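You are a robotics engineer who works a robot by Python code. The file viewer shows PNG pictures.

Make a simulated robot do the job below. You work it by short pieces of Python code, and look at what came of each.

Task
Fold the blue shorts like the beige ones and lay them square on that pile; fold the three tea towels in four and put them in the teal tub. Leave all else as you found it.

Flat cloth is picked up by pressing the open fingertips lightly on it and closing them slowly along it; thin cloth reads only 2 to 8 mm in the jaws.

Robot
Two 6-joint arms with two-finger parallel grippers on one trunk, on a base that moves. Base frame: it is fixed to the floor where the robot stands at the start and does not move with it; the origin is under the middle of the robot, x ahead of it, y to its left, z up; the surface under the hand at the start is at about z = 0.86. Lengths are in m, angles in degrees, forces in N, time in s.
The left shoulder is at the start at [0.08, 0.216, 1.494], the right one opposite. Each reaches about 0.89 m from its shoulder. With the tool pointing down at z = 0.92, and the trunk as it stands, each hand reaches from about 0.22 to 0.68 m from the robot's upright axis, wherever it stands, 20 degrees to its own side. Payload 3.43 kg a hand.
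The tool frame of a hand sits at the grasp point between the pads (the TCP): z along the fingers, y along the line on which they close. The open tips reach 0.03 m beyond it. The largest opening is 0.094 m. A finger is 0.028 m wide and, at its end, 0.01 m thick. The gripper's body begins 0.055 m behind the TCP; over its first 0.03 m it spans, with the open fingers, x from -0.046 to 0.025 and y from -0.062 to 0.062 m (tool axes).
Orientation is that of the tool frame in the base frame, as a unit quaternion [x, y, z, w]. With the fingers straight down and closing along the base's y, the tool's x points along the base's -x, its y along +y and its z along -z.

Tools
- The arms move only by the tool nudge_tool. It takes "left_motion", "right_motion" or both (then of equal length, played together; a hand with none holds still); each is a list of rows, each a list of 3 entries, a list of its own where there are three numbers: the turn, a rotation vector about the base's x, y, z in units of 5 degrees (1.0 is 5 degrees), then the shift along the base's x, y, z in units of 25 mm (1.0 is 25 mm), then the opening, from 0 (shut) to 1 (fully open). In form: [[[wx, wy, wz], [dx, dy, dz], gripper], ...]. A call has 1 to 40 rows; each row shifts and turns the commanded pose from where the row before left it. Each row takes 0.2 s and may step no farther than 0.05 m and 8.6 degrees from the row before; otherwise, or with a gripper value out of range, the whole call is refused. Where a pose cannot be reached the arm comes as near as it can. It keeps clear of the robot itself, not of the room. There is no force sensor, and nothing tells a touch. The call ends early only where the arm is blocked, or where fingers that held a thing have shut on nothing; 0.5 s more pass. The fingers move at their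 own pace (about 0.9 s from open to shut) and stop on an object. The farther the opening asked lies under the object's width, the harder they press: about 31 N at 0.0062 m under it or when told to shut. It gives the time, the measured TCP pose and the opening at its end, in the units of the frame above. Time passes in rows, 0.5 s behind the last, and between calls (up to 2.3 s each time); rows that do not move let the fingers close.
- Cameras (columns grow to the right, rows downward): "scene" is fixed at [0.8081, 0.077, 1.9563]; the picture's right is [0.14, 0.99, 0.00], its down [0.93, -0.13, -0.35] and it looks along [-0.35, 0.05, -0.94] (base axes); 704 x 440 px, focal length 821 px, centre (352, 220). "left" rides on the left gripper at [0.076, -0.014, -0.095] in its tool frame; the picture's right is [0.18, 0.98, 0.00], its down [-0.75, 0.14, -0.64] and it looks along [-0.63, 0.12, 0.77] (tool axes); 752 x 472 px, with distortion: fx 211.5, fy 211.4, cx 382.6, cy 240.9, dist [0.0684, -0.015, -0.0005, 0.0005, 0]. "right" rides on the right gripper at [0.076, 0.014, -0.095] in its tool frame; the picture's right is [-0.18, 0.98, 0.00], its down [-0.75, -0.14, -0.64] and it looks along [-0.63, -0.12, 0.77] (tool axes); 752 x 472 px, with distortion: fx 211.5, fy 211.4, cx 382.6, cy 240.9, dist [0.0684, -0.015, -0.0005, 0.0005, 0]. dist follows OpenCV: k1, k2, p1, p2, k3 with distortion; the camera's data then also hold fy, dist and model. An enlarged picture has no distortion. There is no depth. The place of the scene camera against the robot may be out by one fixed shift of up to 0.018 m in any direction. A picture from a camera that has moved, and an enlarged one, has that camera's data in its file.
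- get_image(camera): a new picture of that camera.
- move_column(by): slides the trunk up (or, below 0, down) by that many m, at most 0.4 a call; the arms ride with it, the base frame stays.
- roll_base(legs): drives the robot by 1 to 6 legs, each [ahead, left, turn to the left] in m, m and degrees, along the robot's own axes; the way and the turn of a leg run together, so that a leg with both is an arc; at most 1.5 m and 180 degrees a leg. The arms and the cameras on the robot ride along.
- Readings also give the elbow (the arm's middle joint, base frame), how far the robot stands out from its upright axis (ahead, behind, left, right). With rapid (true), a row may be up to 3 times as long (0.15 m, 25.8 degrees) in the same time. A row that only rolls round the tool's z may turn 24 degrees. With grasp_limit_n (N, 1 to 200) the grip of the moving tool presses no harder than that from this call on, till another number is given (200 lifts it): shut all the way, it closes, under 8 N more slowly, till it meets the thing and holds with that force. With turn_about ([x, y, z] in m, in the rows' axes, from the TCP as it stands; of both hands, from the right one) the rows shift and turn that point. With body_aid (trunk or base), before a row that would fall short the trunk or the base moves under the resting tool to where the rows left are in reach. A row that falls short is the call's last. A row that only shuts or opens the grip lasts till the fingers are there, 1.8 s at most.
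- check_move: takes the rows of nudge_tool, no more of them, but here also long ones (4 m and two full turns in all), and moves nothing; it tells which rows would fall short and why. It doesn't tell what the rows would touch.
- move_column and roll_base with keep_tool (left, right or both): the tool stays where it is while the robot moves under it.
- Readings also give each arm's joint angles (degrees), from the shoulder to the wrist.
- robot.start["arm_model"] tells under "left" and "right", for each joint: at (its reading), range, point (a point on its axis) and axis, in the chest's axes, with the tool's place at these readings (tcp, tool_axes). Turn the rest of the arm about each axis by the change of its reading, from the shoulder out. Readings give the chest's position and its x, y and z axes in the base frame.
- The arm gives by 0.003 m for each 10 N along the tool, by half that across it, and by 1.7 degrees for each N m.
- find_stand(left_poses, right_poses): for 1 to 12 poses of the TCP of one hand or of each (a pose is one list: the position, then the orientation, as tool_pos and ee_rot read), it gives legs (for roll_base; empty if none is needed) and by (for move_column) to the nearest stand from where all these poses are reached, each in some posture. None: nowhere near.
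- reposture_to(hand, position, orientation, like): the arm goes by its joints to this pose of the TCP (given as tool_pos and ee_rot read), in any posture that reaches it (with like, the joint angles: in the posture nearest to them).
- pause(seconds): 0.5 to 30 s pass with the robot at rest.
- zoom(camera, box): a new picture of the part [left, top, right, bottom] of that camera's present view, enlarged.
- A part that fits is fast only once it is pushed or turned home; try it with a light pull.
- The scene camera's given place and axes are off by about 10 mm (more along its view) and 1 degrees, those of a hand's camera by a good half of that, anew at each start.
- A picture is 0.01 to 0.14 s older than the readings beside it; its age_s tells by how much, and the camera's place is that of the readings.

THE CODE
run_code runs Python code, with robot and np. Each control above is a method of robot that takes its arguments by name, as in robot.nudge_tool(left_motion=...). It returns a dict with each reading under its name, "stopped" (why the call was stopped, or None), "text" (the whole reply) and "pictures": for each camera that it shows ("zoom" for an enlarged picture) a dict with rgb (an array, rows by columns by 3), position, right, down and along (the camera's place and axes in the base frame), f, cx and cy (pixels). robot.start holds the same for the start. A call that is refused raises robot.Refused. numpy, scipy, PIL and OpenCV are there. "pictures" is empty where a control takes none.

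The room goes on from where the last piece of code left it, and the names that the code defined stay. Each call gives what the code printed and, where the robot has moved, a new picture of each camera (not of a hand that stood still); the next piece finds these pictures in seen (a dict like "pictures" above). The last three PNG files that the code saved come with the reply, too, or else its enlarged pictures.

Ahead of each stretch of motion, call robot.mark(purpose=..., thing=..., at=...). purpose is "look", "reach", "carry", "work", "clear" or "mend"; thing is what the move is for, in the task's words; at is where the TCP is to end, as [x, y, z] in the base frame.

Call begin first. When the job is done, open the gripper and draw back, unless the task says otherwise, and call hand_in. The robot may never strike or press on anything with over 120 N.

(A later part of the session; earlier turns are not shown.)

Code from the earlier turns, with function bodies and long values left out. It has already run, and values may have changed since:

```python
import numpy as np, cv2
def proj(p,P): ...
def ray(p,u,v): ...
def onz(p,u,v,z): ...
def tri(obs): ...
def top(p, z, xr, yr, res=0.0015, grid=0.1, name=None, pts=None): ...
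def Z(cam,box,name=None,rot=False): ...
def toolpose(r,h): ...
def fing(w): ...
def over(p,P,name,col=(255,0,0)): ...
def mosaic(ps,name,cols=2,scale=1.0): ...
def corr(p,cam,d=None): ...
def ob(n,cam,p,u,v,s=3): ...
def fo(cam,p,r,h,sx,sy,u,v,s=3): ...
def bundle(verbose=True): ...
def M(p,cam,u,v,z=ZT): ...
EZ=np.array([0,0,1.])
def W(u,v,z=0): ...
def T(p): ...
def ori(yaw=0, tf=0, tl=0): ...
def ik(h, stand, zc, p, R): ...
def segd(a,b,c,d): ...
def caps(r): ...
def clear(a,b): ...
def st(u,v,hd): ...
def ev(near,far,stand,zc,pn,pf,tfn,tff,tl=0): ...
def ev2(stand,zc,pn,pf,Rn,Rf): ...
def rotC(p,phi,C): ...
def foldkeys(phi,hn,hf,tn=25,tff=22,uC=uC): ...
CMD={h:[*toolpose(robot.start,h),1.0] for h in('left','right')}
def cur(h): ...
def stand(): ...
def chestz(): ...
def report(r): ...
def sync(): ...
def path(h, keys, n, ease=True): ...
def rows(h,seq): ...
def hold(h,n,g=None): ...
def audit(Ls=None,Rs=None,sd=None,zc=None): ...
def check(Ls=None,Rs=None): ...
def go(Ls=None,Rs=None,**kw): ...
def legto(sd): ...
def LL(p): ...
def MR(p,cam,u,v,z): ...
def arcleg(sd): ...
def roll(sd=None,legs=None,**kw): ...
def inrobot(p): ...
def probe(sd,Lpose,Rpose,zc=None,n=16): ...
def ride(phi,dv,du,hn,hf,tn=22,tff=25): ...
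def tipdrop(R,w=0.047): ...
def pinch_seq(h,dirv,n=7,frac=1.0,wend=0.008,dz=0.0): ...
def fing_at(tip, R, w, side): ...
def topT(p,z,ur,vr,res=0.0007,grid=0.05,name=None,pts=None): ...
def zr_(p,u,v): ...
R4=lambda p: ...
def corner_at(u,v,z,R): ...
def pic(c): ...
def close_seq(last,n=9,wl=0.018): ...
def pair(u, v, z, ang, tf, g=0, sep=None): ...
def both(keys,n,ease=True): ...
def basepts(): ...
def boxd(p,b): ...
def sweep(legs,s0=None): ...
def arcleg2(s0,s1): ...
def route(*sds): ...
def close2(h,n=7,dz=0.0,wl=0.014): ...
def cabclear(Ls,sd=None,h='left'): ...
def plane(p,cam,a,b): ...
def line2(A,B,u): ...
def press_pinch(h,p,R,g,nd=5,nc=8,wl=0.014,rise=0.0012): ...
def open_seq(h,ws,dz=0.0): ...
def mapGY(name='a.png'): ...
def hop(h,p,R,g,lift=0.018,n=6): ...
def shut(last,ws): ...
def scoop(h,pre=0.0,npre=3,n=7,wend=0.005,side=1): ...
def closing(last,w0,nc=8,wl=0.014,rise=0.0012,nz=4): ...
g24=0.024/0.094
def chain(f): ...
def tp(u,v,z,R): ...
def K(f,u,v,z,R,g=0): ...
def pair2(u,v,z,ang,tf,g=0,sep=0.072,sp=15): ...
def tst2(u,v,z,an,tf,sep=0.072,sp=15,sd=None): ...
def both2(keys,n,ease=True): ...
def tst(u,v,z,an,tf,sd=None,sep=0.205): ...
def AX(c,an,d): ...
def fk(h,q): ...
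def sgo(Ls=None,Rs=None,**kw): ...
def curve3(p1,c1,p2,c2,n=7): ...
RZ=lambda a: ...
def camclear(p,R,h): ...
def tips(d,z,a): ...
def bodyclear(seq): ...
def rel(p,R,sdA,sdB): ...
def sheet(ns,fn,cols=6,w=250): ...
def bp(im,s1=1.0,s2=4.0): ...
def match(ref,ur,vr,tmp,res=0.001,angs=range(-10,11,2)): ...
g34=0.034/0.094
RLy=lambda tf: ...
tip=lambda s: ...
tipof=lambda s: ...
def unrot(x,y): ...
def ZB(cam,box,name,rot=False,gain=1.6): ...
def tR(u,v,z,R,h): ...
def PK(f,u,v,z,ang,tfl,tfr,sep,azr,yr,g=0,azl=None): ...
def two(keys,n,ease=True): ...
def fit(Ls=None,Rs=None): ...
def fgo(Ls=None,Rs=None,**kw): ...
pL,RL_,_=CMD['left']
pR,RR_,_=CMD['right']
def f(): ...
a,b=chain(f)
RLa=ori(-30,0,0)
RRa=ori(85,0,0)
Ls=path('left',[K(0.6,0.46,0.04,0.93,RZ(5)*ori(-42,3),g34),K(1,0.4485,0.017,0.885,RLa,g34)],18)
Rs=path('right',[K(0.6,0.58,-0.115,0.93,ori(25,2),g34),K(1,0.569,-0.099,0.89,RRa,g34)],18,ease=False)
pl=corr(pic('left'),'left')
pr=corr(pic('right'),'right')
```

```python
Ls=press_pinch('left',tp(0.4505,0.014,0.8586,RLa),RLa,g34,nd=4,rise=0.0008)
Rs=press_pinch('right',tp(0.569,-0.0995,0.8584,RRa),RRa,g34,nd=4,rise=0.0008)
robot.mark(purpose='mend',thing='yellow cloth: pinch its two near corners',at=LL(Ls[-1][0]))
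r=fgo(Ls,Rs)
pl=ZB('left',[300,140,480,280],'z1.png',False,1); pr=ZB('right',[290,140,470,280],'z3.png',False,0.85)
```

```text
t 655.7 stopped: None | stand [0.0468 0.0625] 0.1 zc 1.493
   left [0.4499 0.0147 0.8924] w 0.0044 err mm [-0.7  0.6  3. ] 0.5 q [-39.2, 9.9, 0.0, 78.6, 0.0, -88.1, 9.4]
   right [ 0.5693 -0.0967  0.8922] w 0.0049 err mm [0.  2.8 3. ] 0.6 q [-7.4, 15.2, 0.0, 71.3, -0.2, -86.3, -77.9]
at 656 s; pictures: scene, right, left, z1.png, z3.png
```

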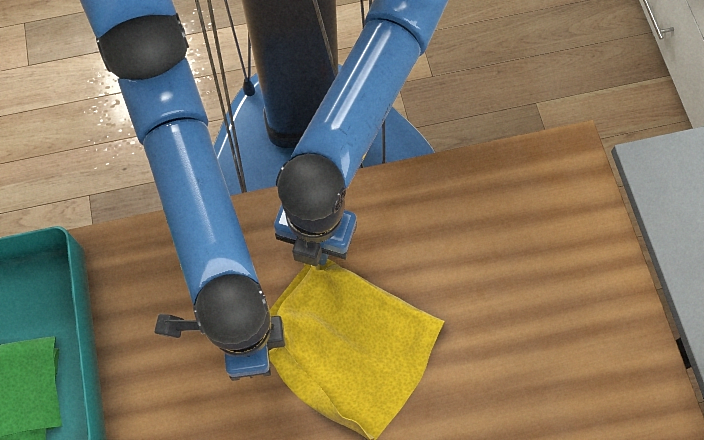

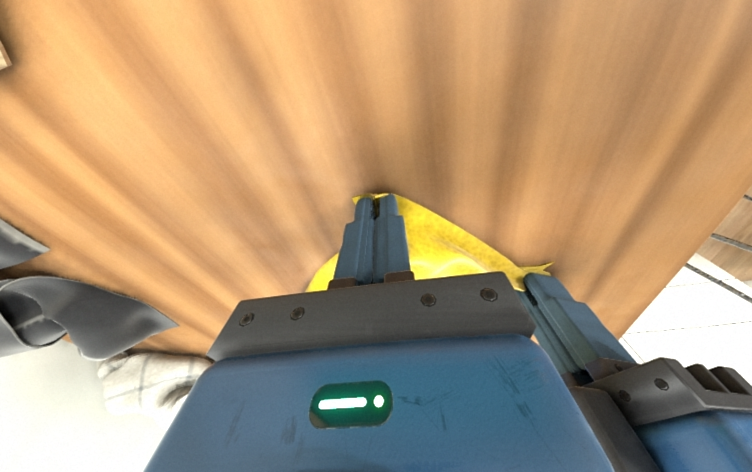

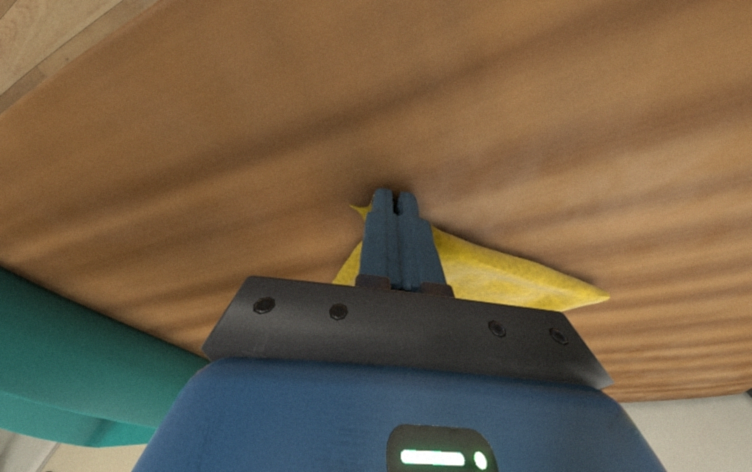

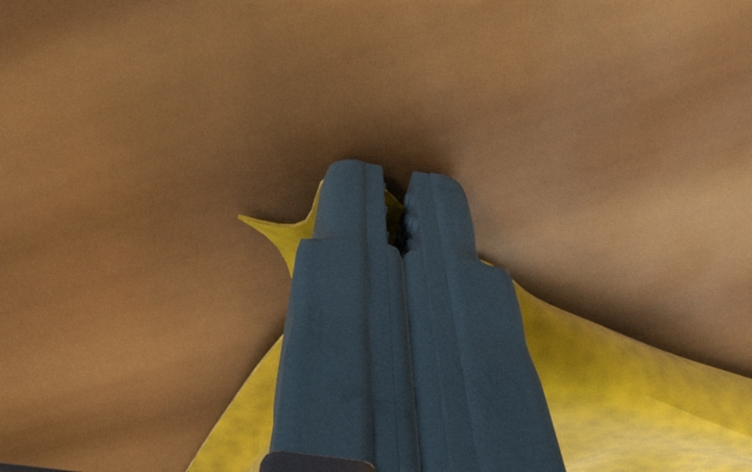

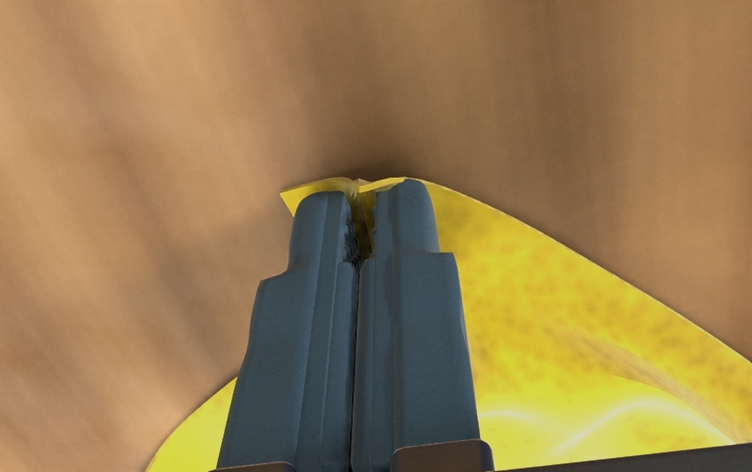

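```python
Ls=path('left',[K(0.3,0.47,0.06,0.94,ori(-48,6)),K(0.7,0.54,0.135,1.07,ori(-78,27)),K(1,0.575,0.155,1.135,ori(-90,36))],16)
Rs=path('right',[K(0.3,0.565,-0.085,0.95,ori(62,8)),K(0.7,0.57,-0.055,1.09,ori(25,29)),K(1,0.575,-0.038,1.165,ori(8,39))],16)
audit(Ls,Rs); print([round(float(np.linalg.norm(tipof(a)-tipof(b))),3) for a,b in zip(Ls,Rs)])
robot.mark(purpose='mend',thing='yellow cloth: lift it for the counter',at=LL(Ls[-1][0]))
r=fgo(Ls,Rs)
ps=ZB('scene',[230,170,540,380],'z2.png',False,1)
```

```text
margin L,R [14.2 14.7] at [ 7 15] clear 0.033 at 0 elbow z 1.133
   left max step 34.1 mm 8.0 deg
   right max step 29.0 mm 9.1 deg
[0.165, 0.167, 0.168, 0.17, 0.172, 0.176, 0.179, 0.184, 0.188, 0.192, 0.194, 0.195, 0.196, 0.196, 0.196, 0.195]
t 659.8 stopped: None | stand [0.0468 0.0625] 0.1 zc 1.493
   left [0.5563 0.1499 1.1621] w 0.0021 err mm [-0.6 -5.1  2.8] 1.7 q [-21.7, 5.9, 0.0, 127.4, -11.4, -98.3, -73.9]
   right [ 0.5553 -0.0288  1.1886] w 0.0029 err mm [-1.7  9.1  0.3] 1.7 q [-21.6, 7.1, 0.0, 130.7, -11.8, -100.4, 6.5]
at 661 s; pictures: scene, right, left, z2.png
```

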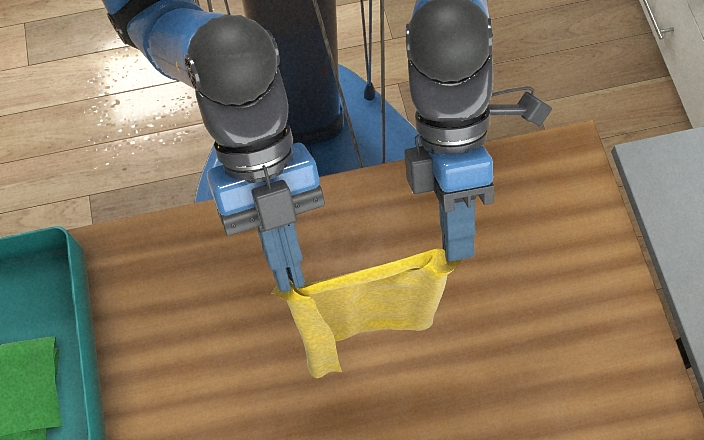

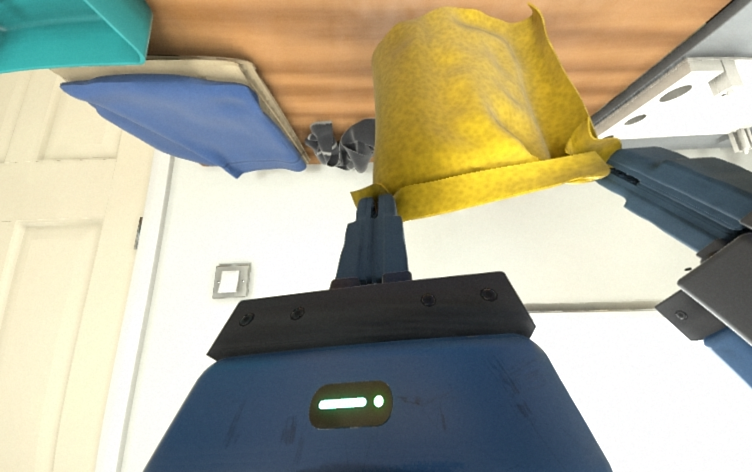

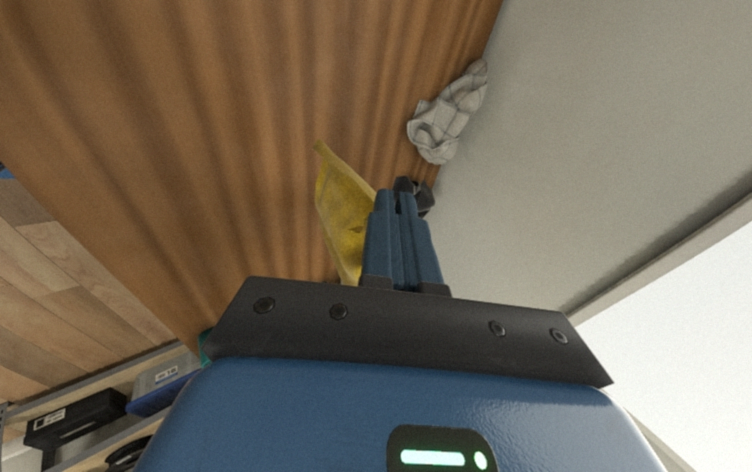

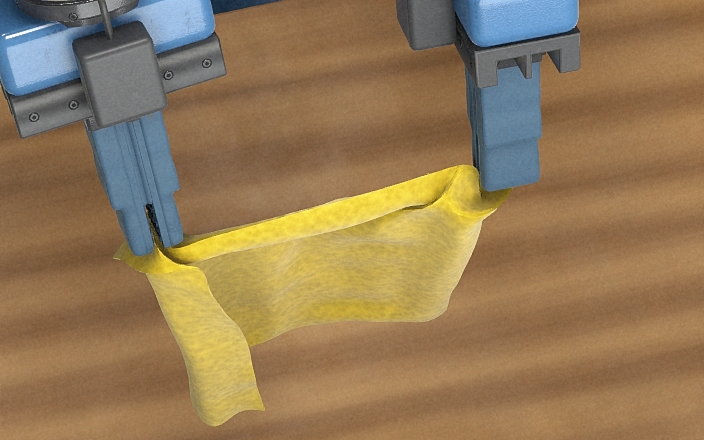

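```python
Ls=path('left',[K(1,0.575,0.147,1.14,ori(-90,36))],2); Rs=path('right',[K(1,0.575,-0.030,1.165,ori(8,39))],2)
robot.mark(purpose='mend',thing='yellow cloth: carry it back to the counter',at=LL(W(0.6,0.72,1.16)))
r=fgo(Ls,Rs)
legs=route(st(0.035,0.50,0),st(0.085,0.645,3)); print(sweep(legs))
r=roll(legs=legs)
print(T(tipof(CMD['left'])),T(tipof(CMD['right'])))
```

```text
t 662.5 stopped: None | stand [0.0468 0.0625] 0.1 zc 1.493
   left [0.5562 0.1466 1.1653] w 0.0021 err mm [-1.2 -0.5  1. ] 0.5 q [-22.8, 6.9, 0.0, 127.1, -12.9, -99.9, -73.3]
   right [ 0.5559 -0.0252  1.1887] w 0.0023 err mm [-0.7  4.8  0.4] 0.5 q [-22.9, 7.5, 0.0, 130.2, -13.8, -100.6, 7.5]
{'legR': 0.301, 'legL': 0.057, 'cab': 0.086}
legs [[-0.011, 0.437, -0.1], [0.054, 0.144, 3.0]]
t 667.2 stopped: None | stand [0.0886 0.65  ] 3.2 zc 1.493
   left [0.5905 0.762  1.165 ] w 0.0021 err mm [0. 0. 0.] 0.0 q [-22.8, 6.9, 0.0, 127.1, -12.9, -99.9, -73.4]
   right [0.5991 0.5905 1.189 ] w 0.0023 err mm [0. 0. 0.] 0.0 q [-22.9, 7.5, 0.0, 130.2, -13.9, -100.7, 7.5]
[0.608  0.7627 1.1407] [0.6179 0.5917 1.1657]
at 668 s; pictures: scene, right, left
```

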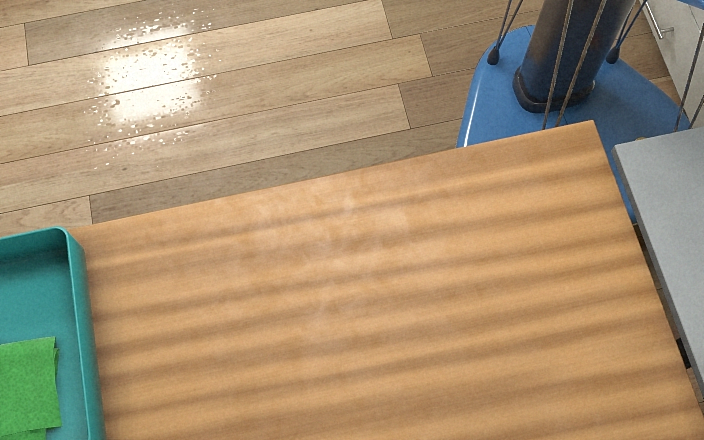

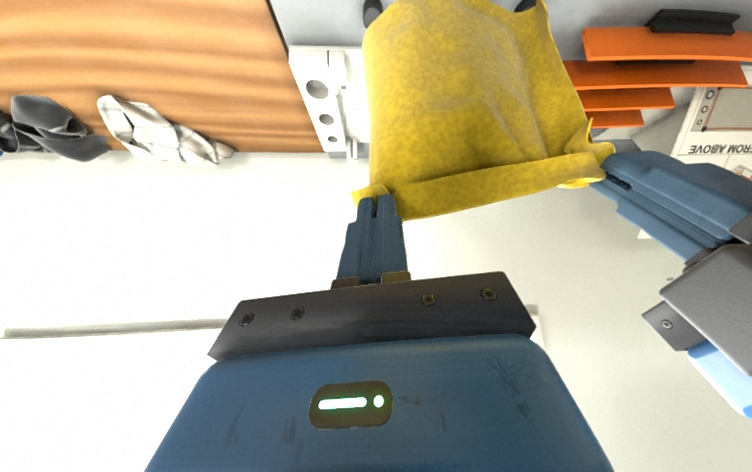

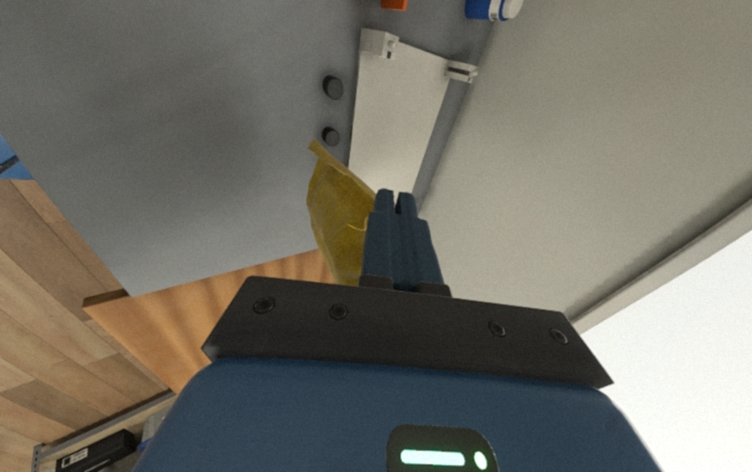

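```python
Ls=path('left',[K(0.28,0.648,0.717,1.115,ori(-90,34)),K(0.42,0.635,0.716,1.07,ori(-90,30)),K(0.72,0.54,0.715,0.955,ori(-90,20)),K(1,0.443,0.715,0.884,ori(-90,8))],20)
Rs=path('right',[K(0.28,0.648,0.544,1.135,ori(5,35)),K(0.42,0.633,0.543,1.09,ori(5,31)),K(0.72,0.528,0.543,0.968,ori(3,22)),K(1,0.420,0.544,0.884,ori(0,8))],20)
audit(Ls,Rs); print([round(float(np.linalg.norm(tipof(a)-tipof(b))),3) for a,b in zip(Ls,Rs)])
robot.mark(purpose='mend',thing='yellow cloth: lay it back in its place on the counter',at=LL(Ls[-1][0]))
r=fgo(Ls,Rs)
```

```text
margin L,R [15.6 14.5] at [0 0] clear 0.043 at 12 elbow z 1.129
   left max step 32.8 mm 2.2 deg
   right max step 35.7 mm 2.5 deg
[0.173, 0.174, 0.174, 0.174, 0.174, 0.174, 0.174, 0.174, 0.174, 0.174, 0.174, 0.173, 0.173, 0.173, 0.173, 0.173, 0.172, 0.172, 0.173, 0.173]
t 673.0 stopped: None | stand [0.0885 0.6496] 3.2 zc 1.4932
   left [0.4383 0.713  0.9158] w 0.0021 err mm [-0.4 -2.   2.1] 0.5 q [-34.4, -9.3, 0.0, 104.0, -4.2, -87.4, -58.8]
   right [0.4155 0.5439 0.9167] w 0.0023 err mm [-0.4 -0.2  3. ] 0.8 q [-23.6, -19.6, 0.0, 112.7, -3.4, -85.2, 26.8]
at 673 s; pictures: scene, right, left
```

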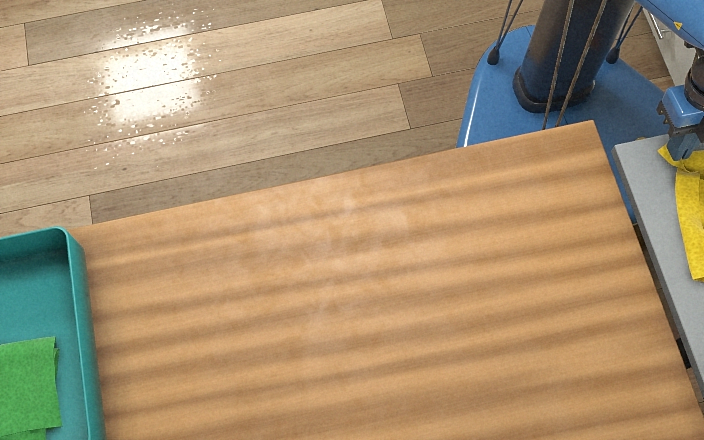

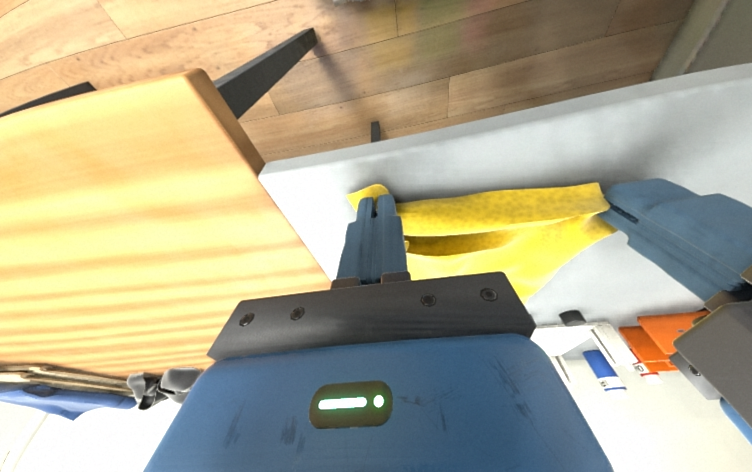

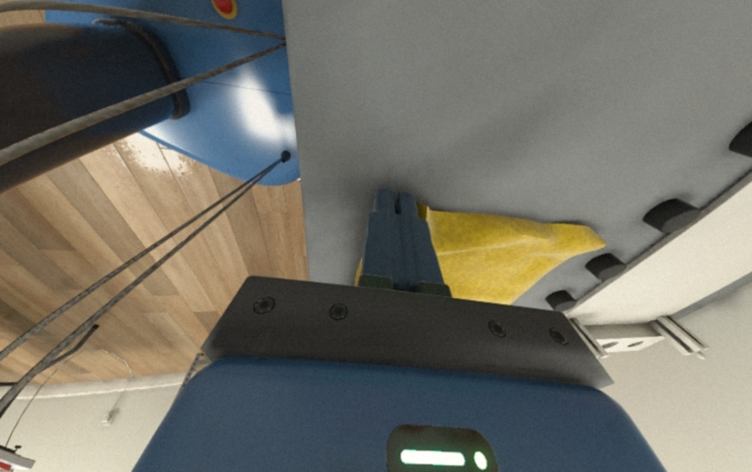

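```python
pL,RL_,_=CMD['left']; pR,RR_,_=CMD['right']
Ls=[(pL-EZ*0.002,RL_,0.2),(pL-EZ*0.003,RL_,g34)]; Rs=[(pR-EZ*0.002,RR_,0.2),(pR-EZ*0.003,RR_,g34)]
def f():
    CMD['left']=list(Ls[-1]); CMD['right']=list(Rs[-1])
    a=path('left',[K(0.35,0.44,0.722,0.915,ori(-90,8),g34),K(1,0.50,0.78,0.99,ori(-90,12),g34)],8)
    b=path('right',[K(0.35,0.42,0.54,0.915,ori(0,8),g34),K(1,0.50,0.50,0.98,ori(35,10),g34)],8)
    return a,b
a,b=chain(f); Ls+=a; Rs+=b
audit(Ls,Rs)
robot.mark(purpose='clear',thing='yellow cloth',at=LL(Ls[-1][0]))
r=fgo(Ls,Rs)
pl=corr(pic('left'),'left'); pr=corr(pic('right'),'right')
topT(pl,0.876,(0.37,0.70),(0.45,0.78),0.0006,0.05,'t1.png'); topT(pr,0.876,(0.37,0.70),(0.45,0.78),0.0006,0.05,'t2.png')
```

```text
margin L,R [13.4 13.4] at [9 9] clear 0.044 at 0 elbow z 1.129
   left max step 26.6 mm 1.1 deg
   right max step 27.2 mm 9.4 deg
t 676.8 stopped: None | stand [0.0885 0.6496] 3.2 zc 1.493
   left [0.4935 0.7793 1.0191] w 0.0341 err mm [-0.2 -0.8 -0.2] 0.3 q [-19.9, -5.4, 0.0, 118.6, -3.7, -101.9, -74.1]
   right [0.4942 0.4987 1.0099] w 0.0343 err mm [-0.4 -1.4  0.4] 0.3 q [-9.4, -9.3, 0.0, 120.9, -2.5, -101.7, -23.4]
at 677 s; pictures: scene, right, left, t1.png, t2.png
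```

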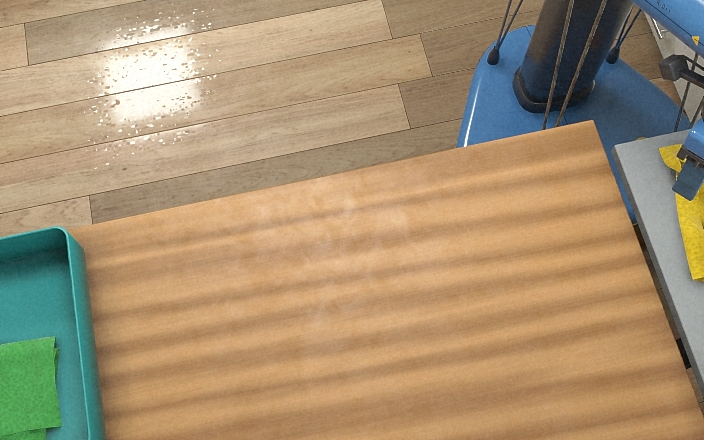

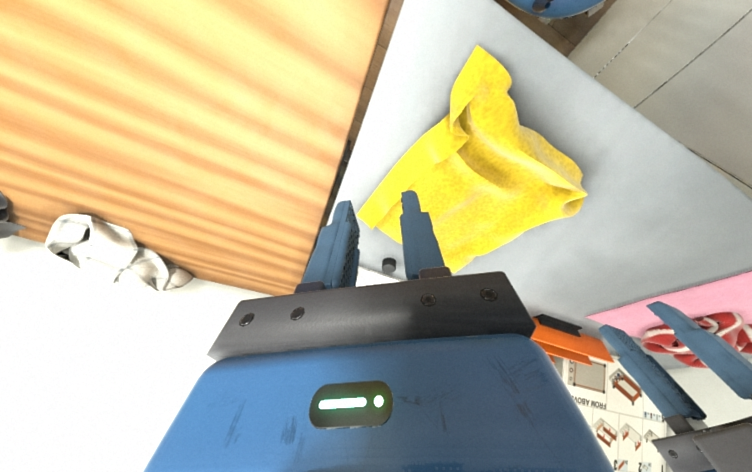

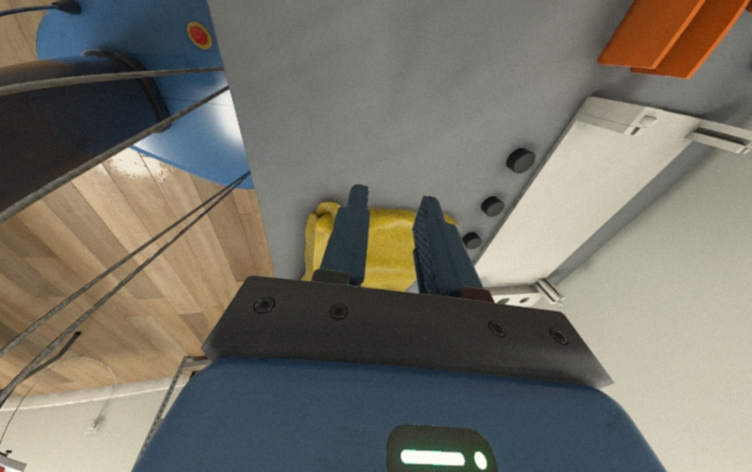

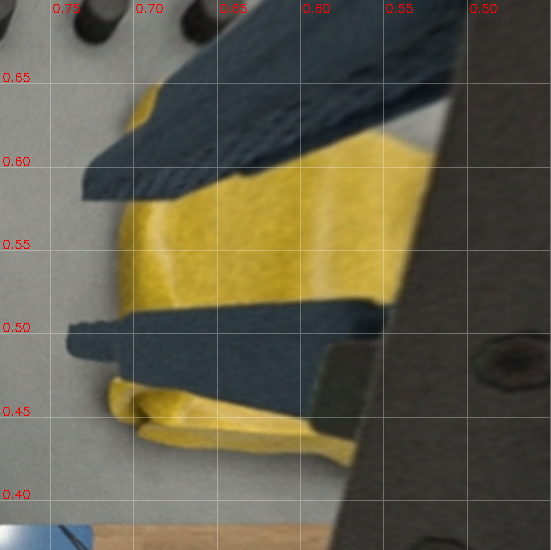

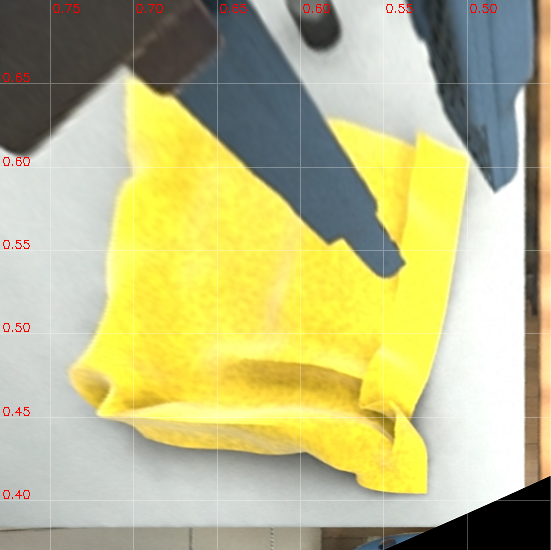

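```python
pr=ZB('right',[420,30,610,240],'z3.png',False,0.75); pl=ZB('left',[285,180,385,290],'z1.png',False,1.0)
a=pic('right'); a=corr(a,'right'); q=Z('right',[350,30,620,280]); q=corr(q,'right'); q['rgb']=(q['rgb']*0.8).astype(np.uint8)
topT(q,0.882,(0.38,0.68),(0.47,0.77),0.0004,0.02,'t2.png')
```

```text
at 677 s; pictures: z3.png, z1.png, t2.png
```

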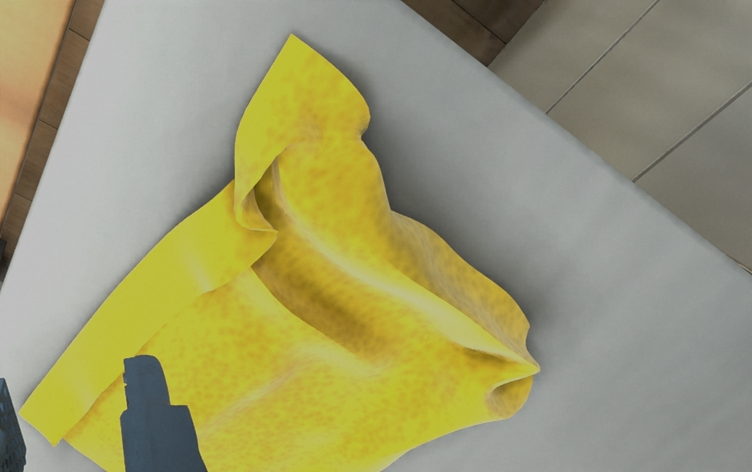

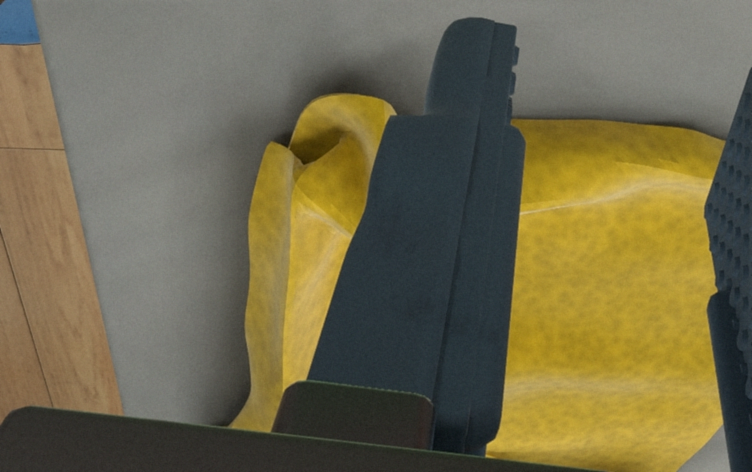

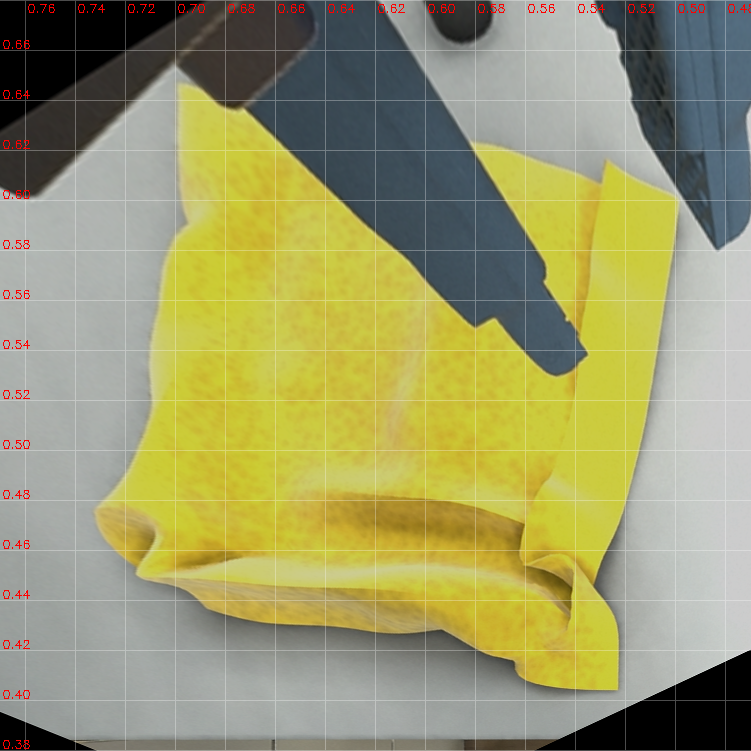

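```python
g80=0.08/0.094
RLp=ori(-90,0,-6); RRp=ori(86,0,0)
Ls=path('left',[K(0.6,0.49,0.695,0.92,RLp,0.15),K(0.85,0.487,0.686,0.888,RLp,0.15),K(1,0.487,0.685,0.8775,RLp,0.15)],11)
Rs=path('right',[K(0.6,0.548,0.555,0.92,ori(78,2),g80),K(0.85,0.549,0.566,0.888,RRp,g80),K(1,0.549,0.566,0.8785,RRp,g80)],11)
audit(Ls,Rs)
robot.mark(purpose='mend',thing='yellow cloth: smooth it flat',at=LL(Rs[-1][0]))
r=fgo(Ls,Rs)
pr=ZB('right',[240,120,520,290],'z3.png',False,0.8)
```

```text
margin L,R [12.1 13. ] at [2 1] clear 0.043 at 10 elbow z 1.129
   left max step 19.3 mm 2.9 deg
   right max step 17.5 mm 7.9 deg
t 679.6 stopped: None | stand [0.0885 0.6496] 3.2 zc 1.493
   left [0.4864 0.6871 0.9083] w 0.0138 err mm [-0.5 -1.1  1. ] 0.2 q [-28.8, 1.9, 0.0, 91.2, 5.4, -90.6, -63.9]
   right [0.5482 0.5646 0.9086] w 0.0803 err mm [-0.6 -1.5  0.1] 0.4 q [-15.8, 5.7, 0.0, 87.0, 0.1, -92.7, -66.8]
at 680 s; pictures: scene, right, left, z3.png
```

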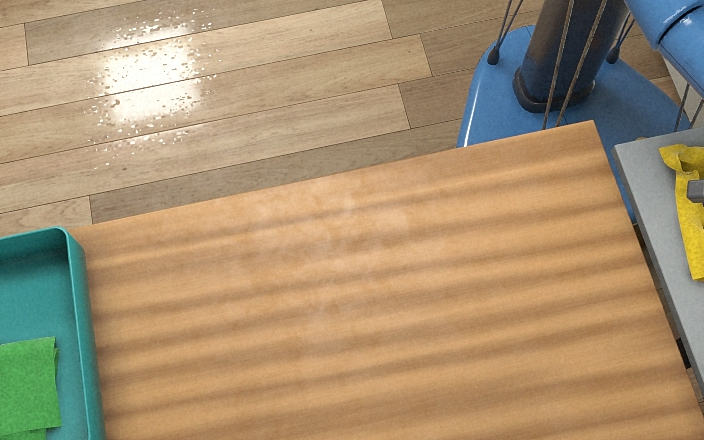

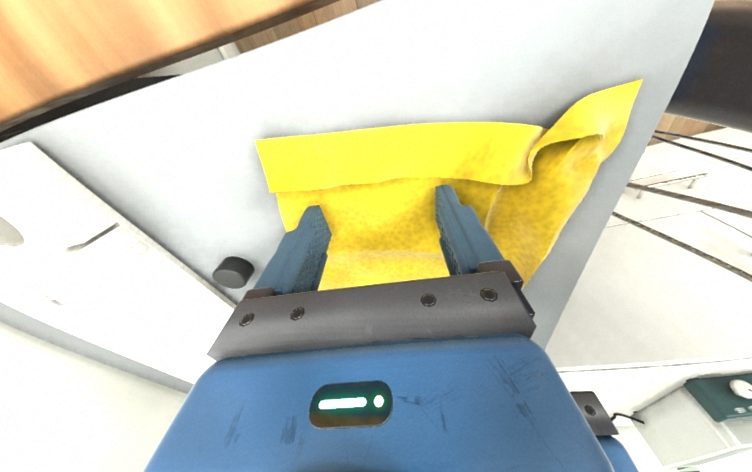

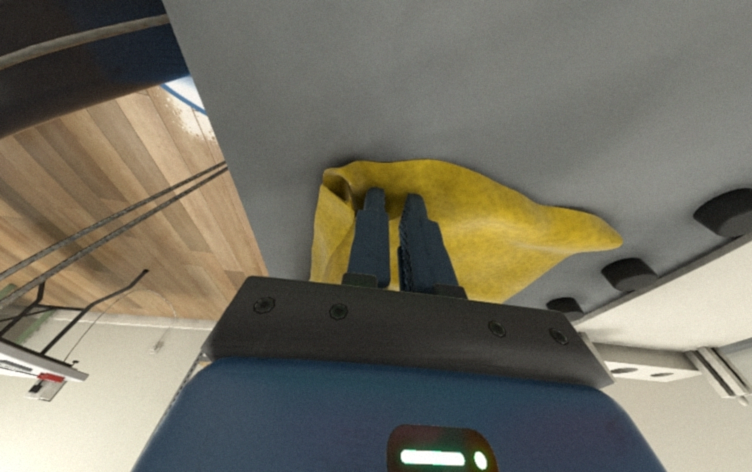

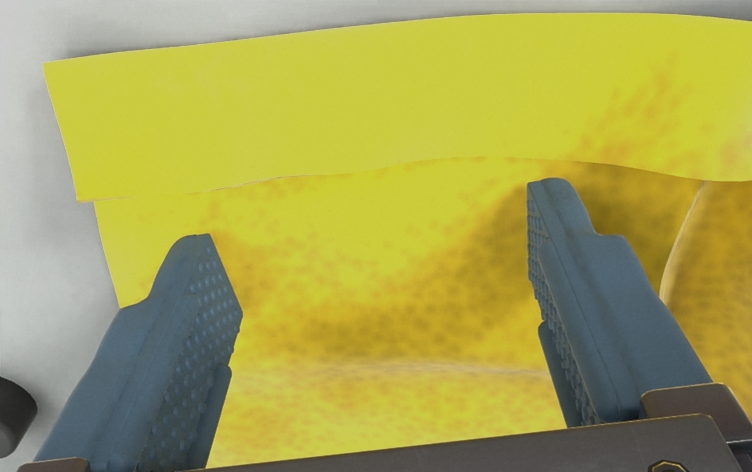

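```python
Ls=path('left',[K(0.2,0.487,0.685,0.876,RLp,0.15),K(1,0.487,0.685,0.876,RLp,0.15)],9)
Rs=path('right',[K(0.15,0.549,0.562,0.8775,RRp,g80),K(1,0.553,0.492,0.8778,RRp,g80)],9,ease=False)
audit(Ls,Rs)
robot.mark(purpose='mend',thing='yellow cloth: stroke the turned strip flat',at=LL(Rs[-1][0]))
r=fgo(Ls,Rs)
ps=ZB('scene',[620,130,704,300],'z2.png',False,1)
```

```text
margin L,R [24.9 22.1] at [0 8] clear 0.046 at 0 elbow z 1.132
   left max step 0.7 mm 0.0 deg
   right max step 13.7 mm 0.0 deg
t 682.0 stopped: None | stand [0.0885 0.6496] 3.2 zc 1.493
   left [0.4865 0.6871 0.9079] w 0.0138 err mm [-0.4 -1.1  2.1] 0.1 q [-28.8, 2.0, 0.0, 91.0, 5.4, -90.5, -63.8]
   right [0.5521 0.4904 0.9081] w 0.0803 err mm [-0.7 -1.7  0.3] 0.4 q [-4.9, 3.5, 0.0, 89.4, 0.1, -93.0, -77.7]
at 682 s; pictures: scene, right, z2.png
```

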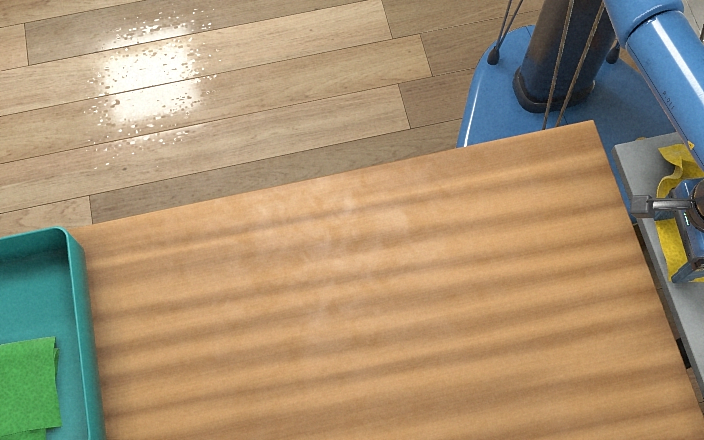

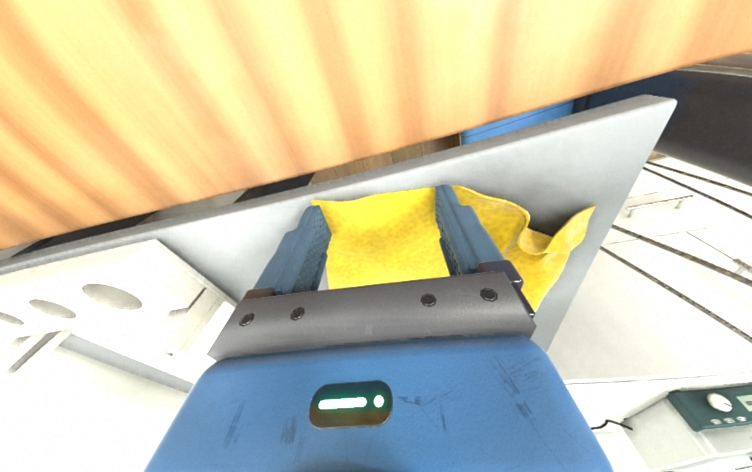

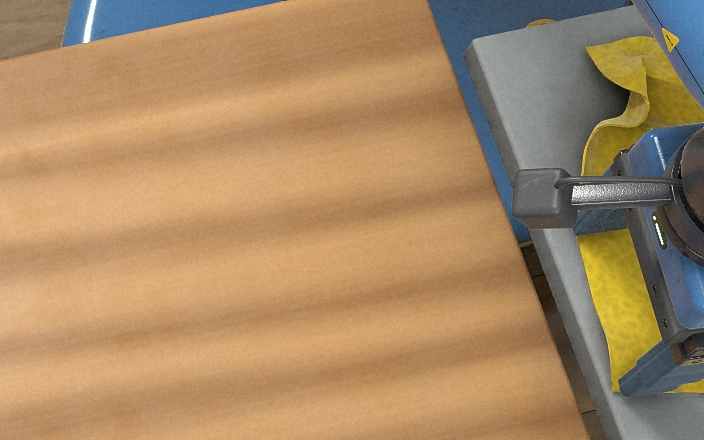

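```python
Ls=path('left',[K(0.12,0.484,0.686,0.8778,RLp,0.15),K(1,0.415,0.722,0.8778,RLp,0.15)],8,ease=False)
def f():
    CMD['left']=list(Ls[-1])
    a=path('left',[K(0.3,0.42,0.71,0.912,RLp,0.15),K(0.7,0.485,0.635,0.908,RLp,0.15),K(1,0.492,0.63,0.8782,RLp,0.15)],7)
    CMD['left']=list(a[-1])
    b=path('left',[K(1,0.405,0.63,0.8778,RLp,0.15)],7)
    CMD['left']=list(b[-1])
    c=path('left',[K(0.3,0.41,0.635,0.91,RLp,0.15),K(1,0.47,0.76,0.97,ori(-90,10),g34)],6)
    return a+b+c
Ls+=chain(f)
Rs=[K(0,0.553,0.495,0.8758,RRp,g80)[1:]]*len(Ls)
audit(Ls,Rs)
robot.mark(purpose='mend',thing='yellow cloth: stroke the near edge flat',at=LL(Ls[-7][0]))
r=fgo(Ls,Rs)
pl=corr(pic('left'),'left'); topT(pl,0.878,(0.36,0.70),(0.45,0.78),0.0006,0.05,'t1.png')
```

```text
margin L,R [13.9 22.5] at [26  0] clear 0.059 at 13 elbow z 1.129
   left max step 57.7 mm 4.0 deg
   right max step 3.6 mm 0.0 deg
t 688.3 stopped: None | stand [0.0885 0.6496] 3.2 zc 1.493
   left [0.4638 0.7596 0.9998] w 0.0341 err mm [-0.9 -0.5  0.3] 0.3 q [-24.6, -8.4, 0.0, 118.2, -3.5, -100.7, -69.2]
   right [0.5518 0.4933 0.9067] w 0.0803 err mm [-1.1 -1.8  0.9] 0.2 q [-5.4, 3.6, 0.0, 89.1, -0.1, -92.7, -77.6]
at 688 s; pictures: scene, left, t1.png
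```

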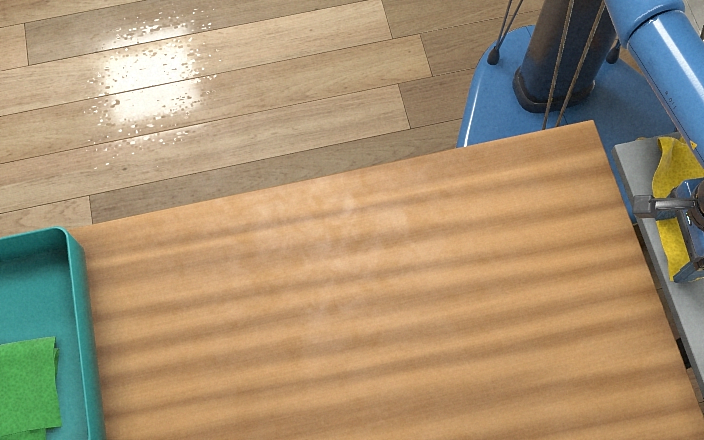

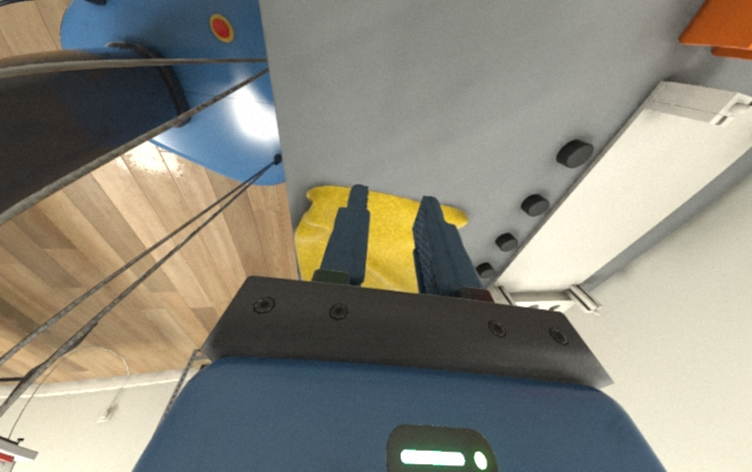

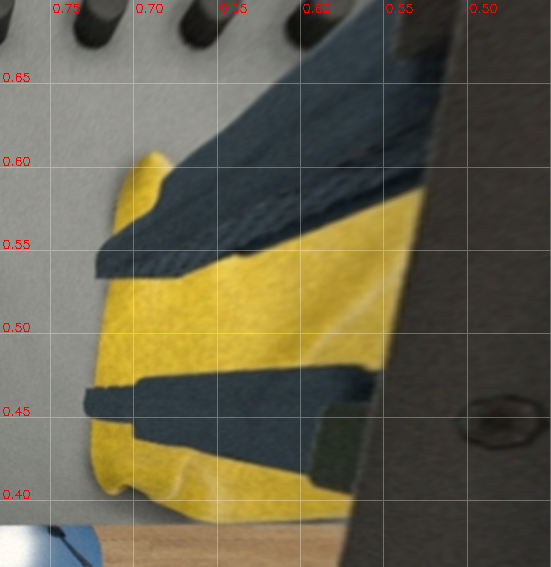

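```python
RLq=ori(-90,0,0)
Ls=path('left',[K(0.6,0.575,0.70,0.92,ori(-90,3),0.2),K(0.85,0.585,0.688,0.888,RLq,0.2),K(1,0.585,0.688,0.8755,RLq,0.2)],9)
Rs=[K(0,0.553,0.495,0.8745,RRp,g80)[1:]]*len(Ls)
def f():
    CMD['left']=list(Ls[-1]); CMD['right']=list(Rs[-1])
    a=path('left',[K(1,0.625,0.703,0.8755,RLq,0.2)],5); b=path('right',[K(1,0.585,0.502,0.8745,RRp,g80)],5)
    CMD['left']=list(a[-1]); CMD['right']=list(b[-1])
    c=path('left',[K(0.3,0.623,0.705,0.91,RLq,0.2),K(1,0.54,0.80,0.99,ori(-90,12),g34)],8)
    d=path('right',[K(0.3,0.583,0.50,0.91,RRp,g80),K(1,0.53,0.47,0.99,ori(40,12),g34)],8)
    return a+c,b+d
a,b=chain(f); Ls+=a; Rs+=b
audit(Ls,Rs)
robot.mark(purpose='mend',thing='yellow cloth: slide it into its old place',at=LL(a[4][0]))
r=fgo(Ls,Rs)
q=corr(pic('right'),'right'); q['rgb']=(q['rgb']*0.85).astype(np.uint8); topT(q,0.878,(0.36,0.70),(0.45,0.78),0.0006,0.05,'t2.png')
pl=corr(pic('left'),'left'); topT(pl,0.878,(0.36,0.70),(0.45,0.78),0.0006,0.05,'t1.png')
```

```text
margin L,R [13.6 12.5] at [20 19] clear 0.096 at 8 elbow z 1.129
   left max step 36.2 mm 3.1 deg
   right max step 22.9 mm 12.1 deg
t 694.1 stopped: None | stand [0.0885 0.6496] 3.2 zc 1.493
   left [0.5327 0.7993 1.0196] w 0.0341 err mm [-0.9 -0.8  0.3] 0.3 q [-14.7, -0.4, 0.0, 113.4, -2.4, -101.0, -79.0]
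   right [0.5224 0.468  1.0189] w 0.0341 err mm [-1.2 -2.2 -0.4] 0.3 q [-2.6, -6.4, 0.0, 119.5, -1.1, -101.1, -34.4]
at 694 s; pictures: scene, right, left, t2.png, t1.png
```

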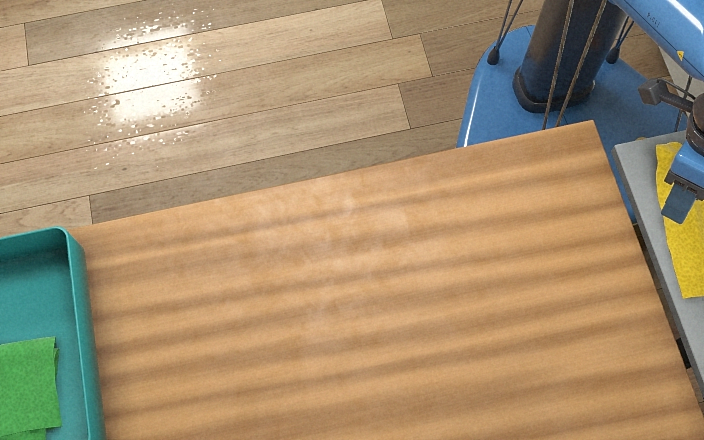

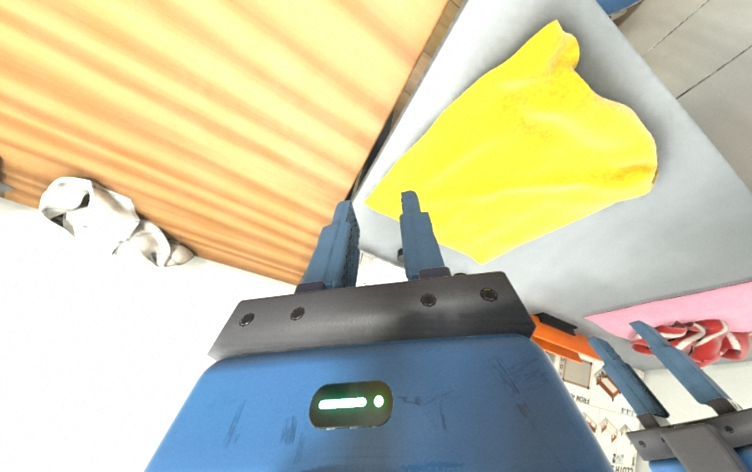

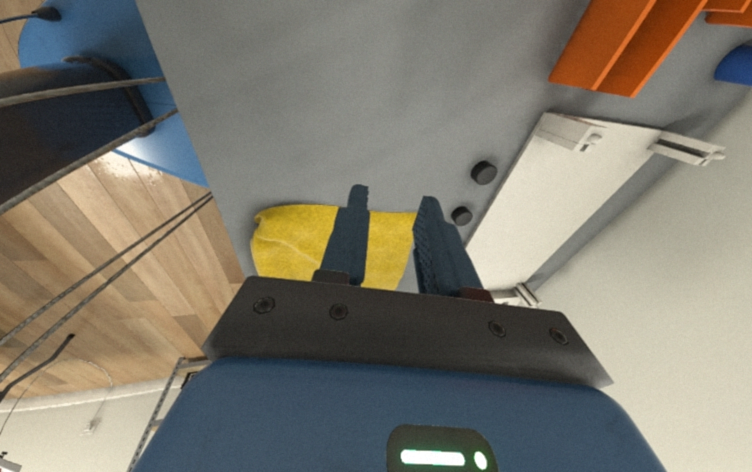

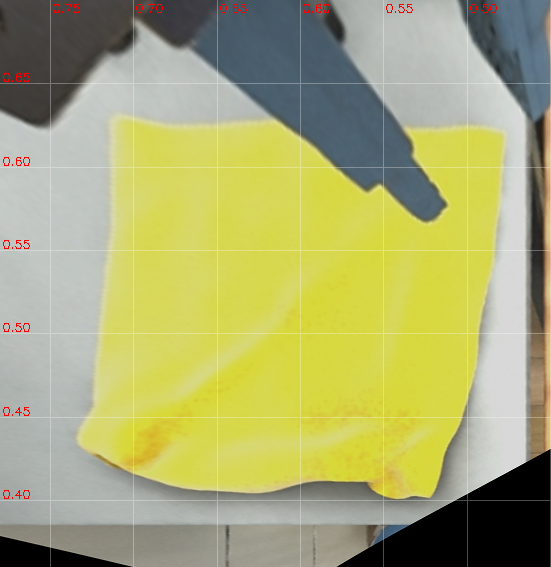

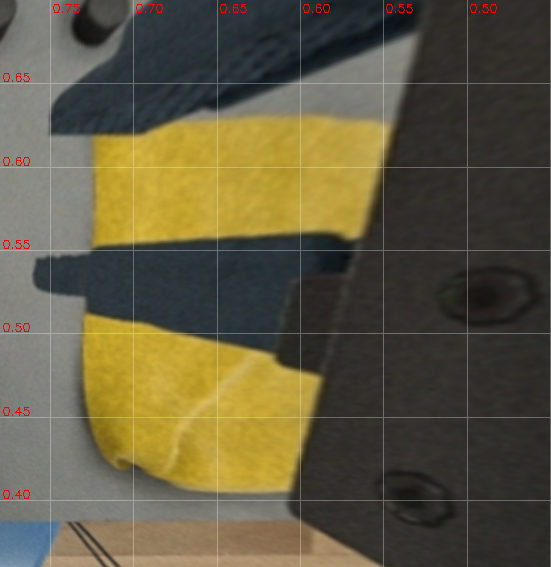

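```python
zc=chestz()
def sidelay(sd,ang=90):
    out=[]
    for (v,z,tf) in[(1.0,1.11,36),(0.9,0.98,25),(0.785,0.885,10)]:
        best=None
        for az in(0,15,30,45,60,75,90):
          for tfl in(tf-10,tf,tf+10):
            Rl=RZ(az)*ori(-90+ang-az,tfl); Rr=RZ(az)*ori(-90+ang-az,tfl)
            a=ik('left',sd,zc,tp(0.43,v,z,Rl),Rl); b=ik('right',sd,zc,tp(0.625,v,z,Rr),Rr)
            sc=min(a['m'],b['m'],(58-max(-a['q'][0],-b['q'][0])),clear(a,b)*500)
            if best is None or sc>best[0]: best=(round(float(sc)),az,tfl,round(float(a['m'])),round(float(b['m'])),int(a['q'][0]),int(b['q'][0]),round(float(clear(a,b)),3))
        out.append(best)
    return out
for hd in(20,30,40,50):
    for (u,v) in[(0.085,0.645),(0.11,0.60)]:
        sd=st(u,v,hd); print(hd,u,v,sweep([[0,0,0.01]],sd),sidelay(sd))
B=basepts(); print(np.round(B[::max(1,len(B)//16)],2).tolist())
Z('scene',[0,320,110,440],'z2.png'); Z('right',[560,270,752,400],'z3.png')
```

```text
20 0.085 0.645 {'legR': 0.873, 'legL': 0.065, 'cab': 0.063} [(14, 60, 46, 14, 47, -24, -31, 0.042), (21, 30, 25, 25, 38, -25, -31, 0.042), (19, 0, 20, 42, 40, -38, -25, 0.039)]
20 0.11 0.6 {'legR': 0.824, 'legL': 0.014, 'cab': 0.108} [(13, 75, 46, 13, 47, -18, -31, 0.038), (21, 30, 25, 22, 39, -14, -36, 0.042), (21, 15, 20, 39, 43, -35, -29, 0.042)]
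30 0.085 0.645 {'legR': 0.886, 'legL': 0.078, 'cab': 0.057} [(18, 60, 46, 18, 44, -33, -21, 0.042), (21, 30, 25, 28, 35, -34, -21, 0.042), (14, 0, 10, 31, 31, -44, -11, 0.031)]
30 0.11 0.6 {'legR': 0.837, 'legL': 0.027, 'cab': 0.102} [(16, 60, 46, 16, 46, -24, -27, 0.042), (21, 30, 25, 27, 35, -25, -27, 0.042), (20, 0, 20, 43, 37, -38, -22, 0.043)]
40 0.085 0.645 {'legR': 0.891, 'legL': 0.098, 'cab': 0.055} [(17, 45, 36, 17, 28, -32, -16, 0.038), (20, 15, 15, 20, 21, -36, -11, 0.039), (8, 0, 0, 23, 23, -50, 3, 0.017)]
40 0.11 0.6 {'legR': 0.841, 'legL': 0.047, 'cab': 0.1} [(21, 60, 46, 23, 43, -33, -17, 0.042), (21, 30, 25, 30, 32, -33, -17, 0.042), (13, 90, 0, 22, 23, -44, -3, 0.035)]
50 0.085 0.645 {'legR': 0.881, 'legL': 0.113, 'cab': 0.063} [(17, 45, 36, 19, 26, -40, -5, 0.038), (17, 0, 25, 32, 23, -41, -5, 0.037), (1, 0, 0, 25, 21, -57, 16, 0.009)]
50 0.11 0.6 {'legR': 0.83, 'legL': 0.062, 'cab': 0.108} [(19, 45, 36, 21, 27, -33, -12, 0.038), (19, 15, 25, 32, 27, -37, -10, 0.038), (6, 90, 0, 23, 21, -51, 8, 0.03)]
[[0.24, 0.0], [0.24, 0.14], [0.22, 0.23], [0.18, 0.29], [0.1, 0.3], [0.01, 0.29], [-0.08, 0.26], [-0.23, 0.18], [-0.33, 0.02], [-0.25, -0.15], [-0.1, -0.25], [0.01, -0.29], [0.09, -0.3], [0.17, -0.29], [0.22, -0.25], [0.24, -0.15], [0.24, -0.02], [0.24, 0.0]]
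at 694 s; pictures: z2.png, z3.png
```

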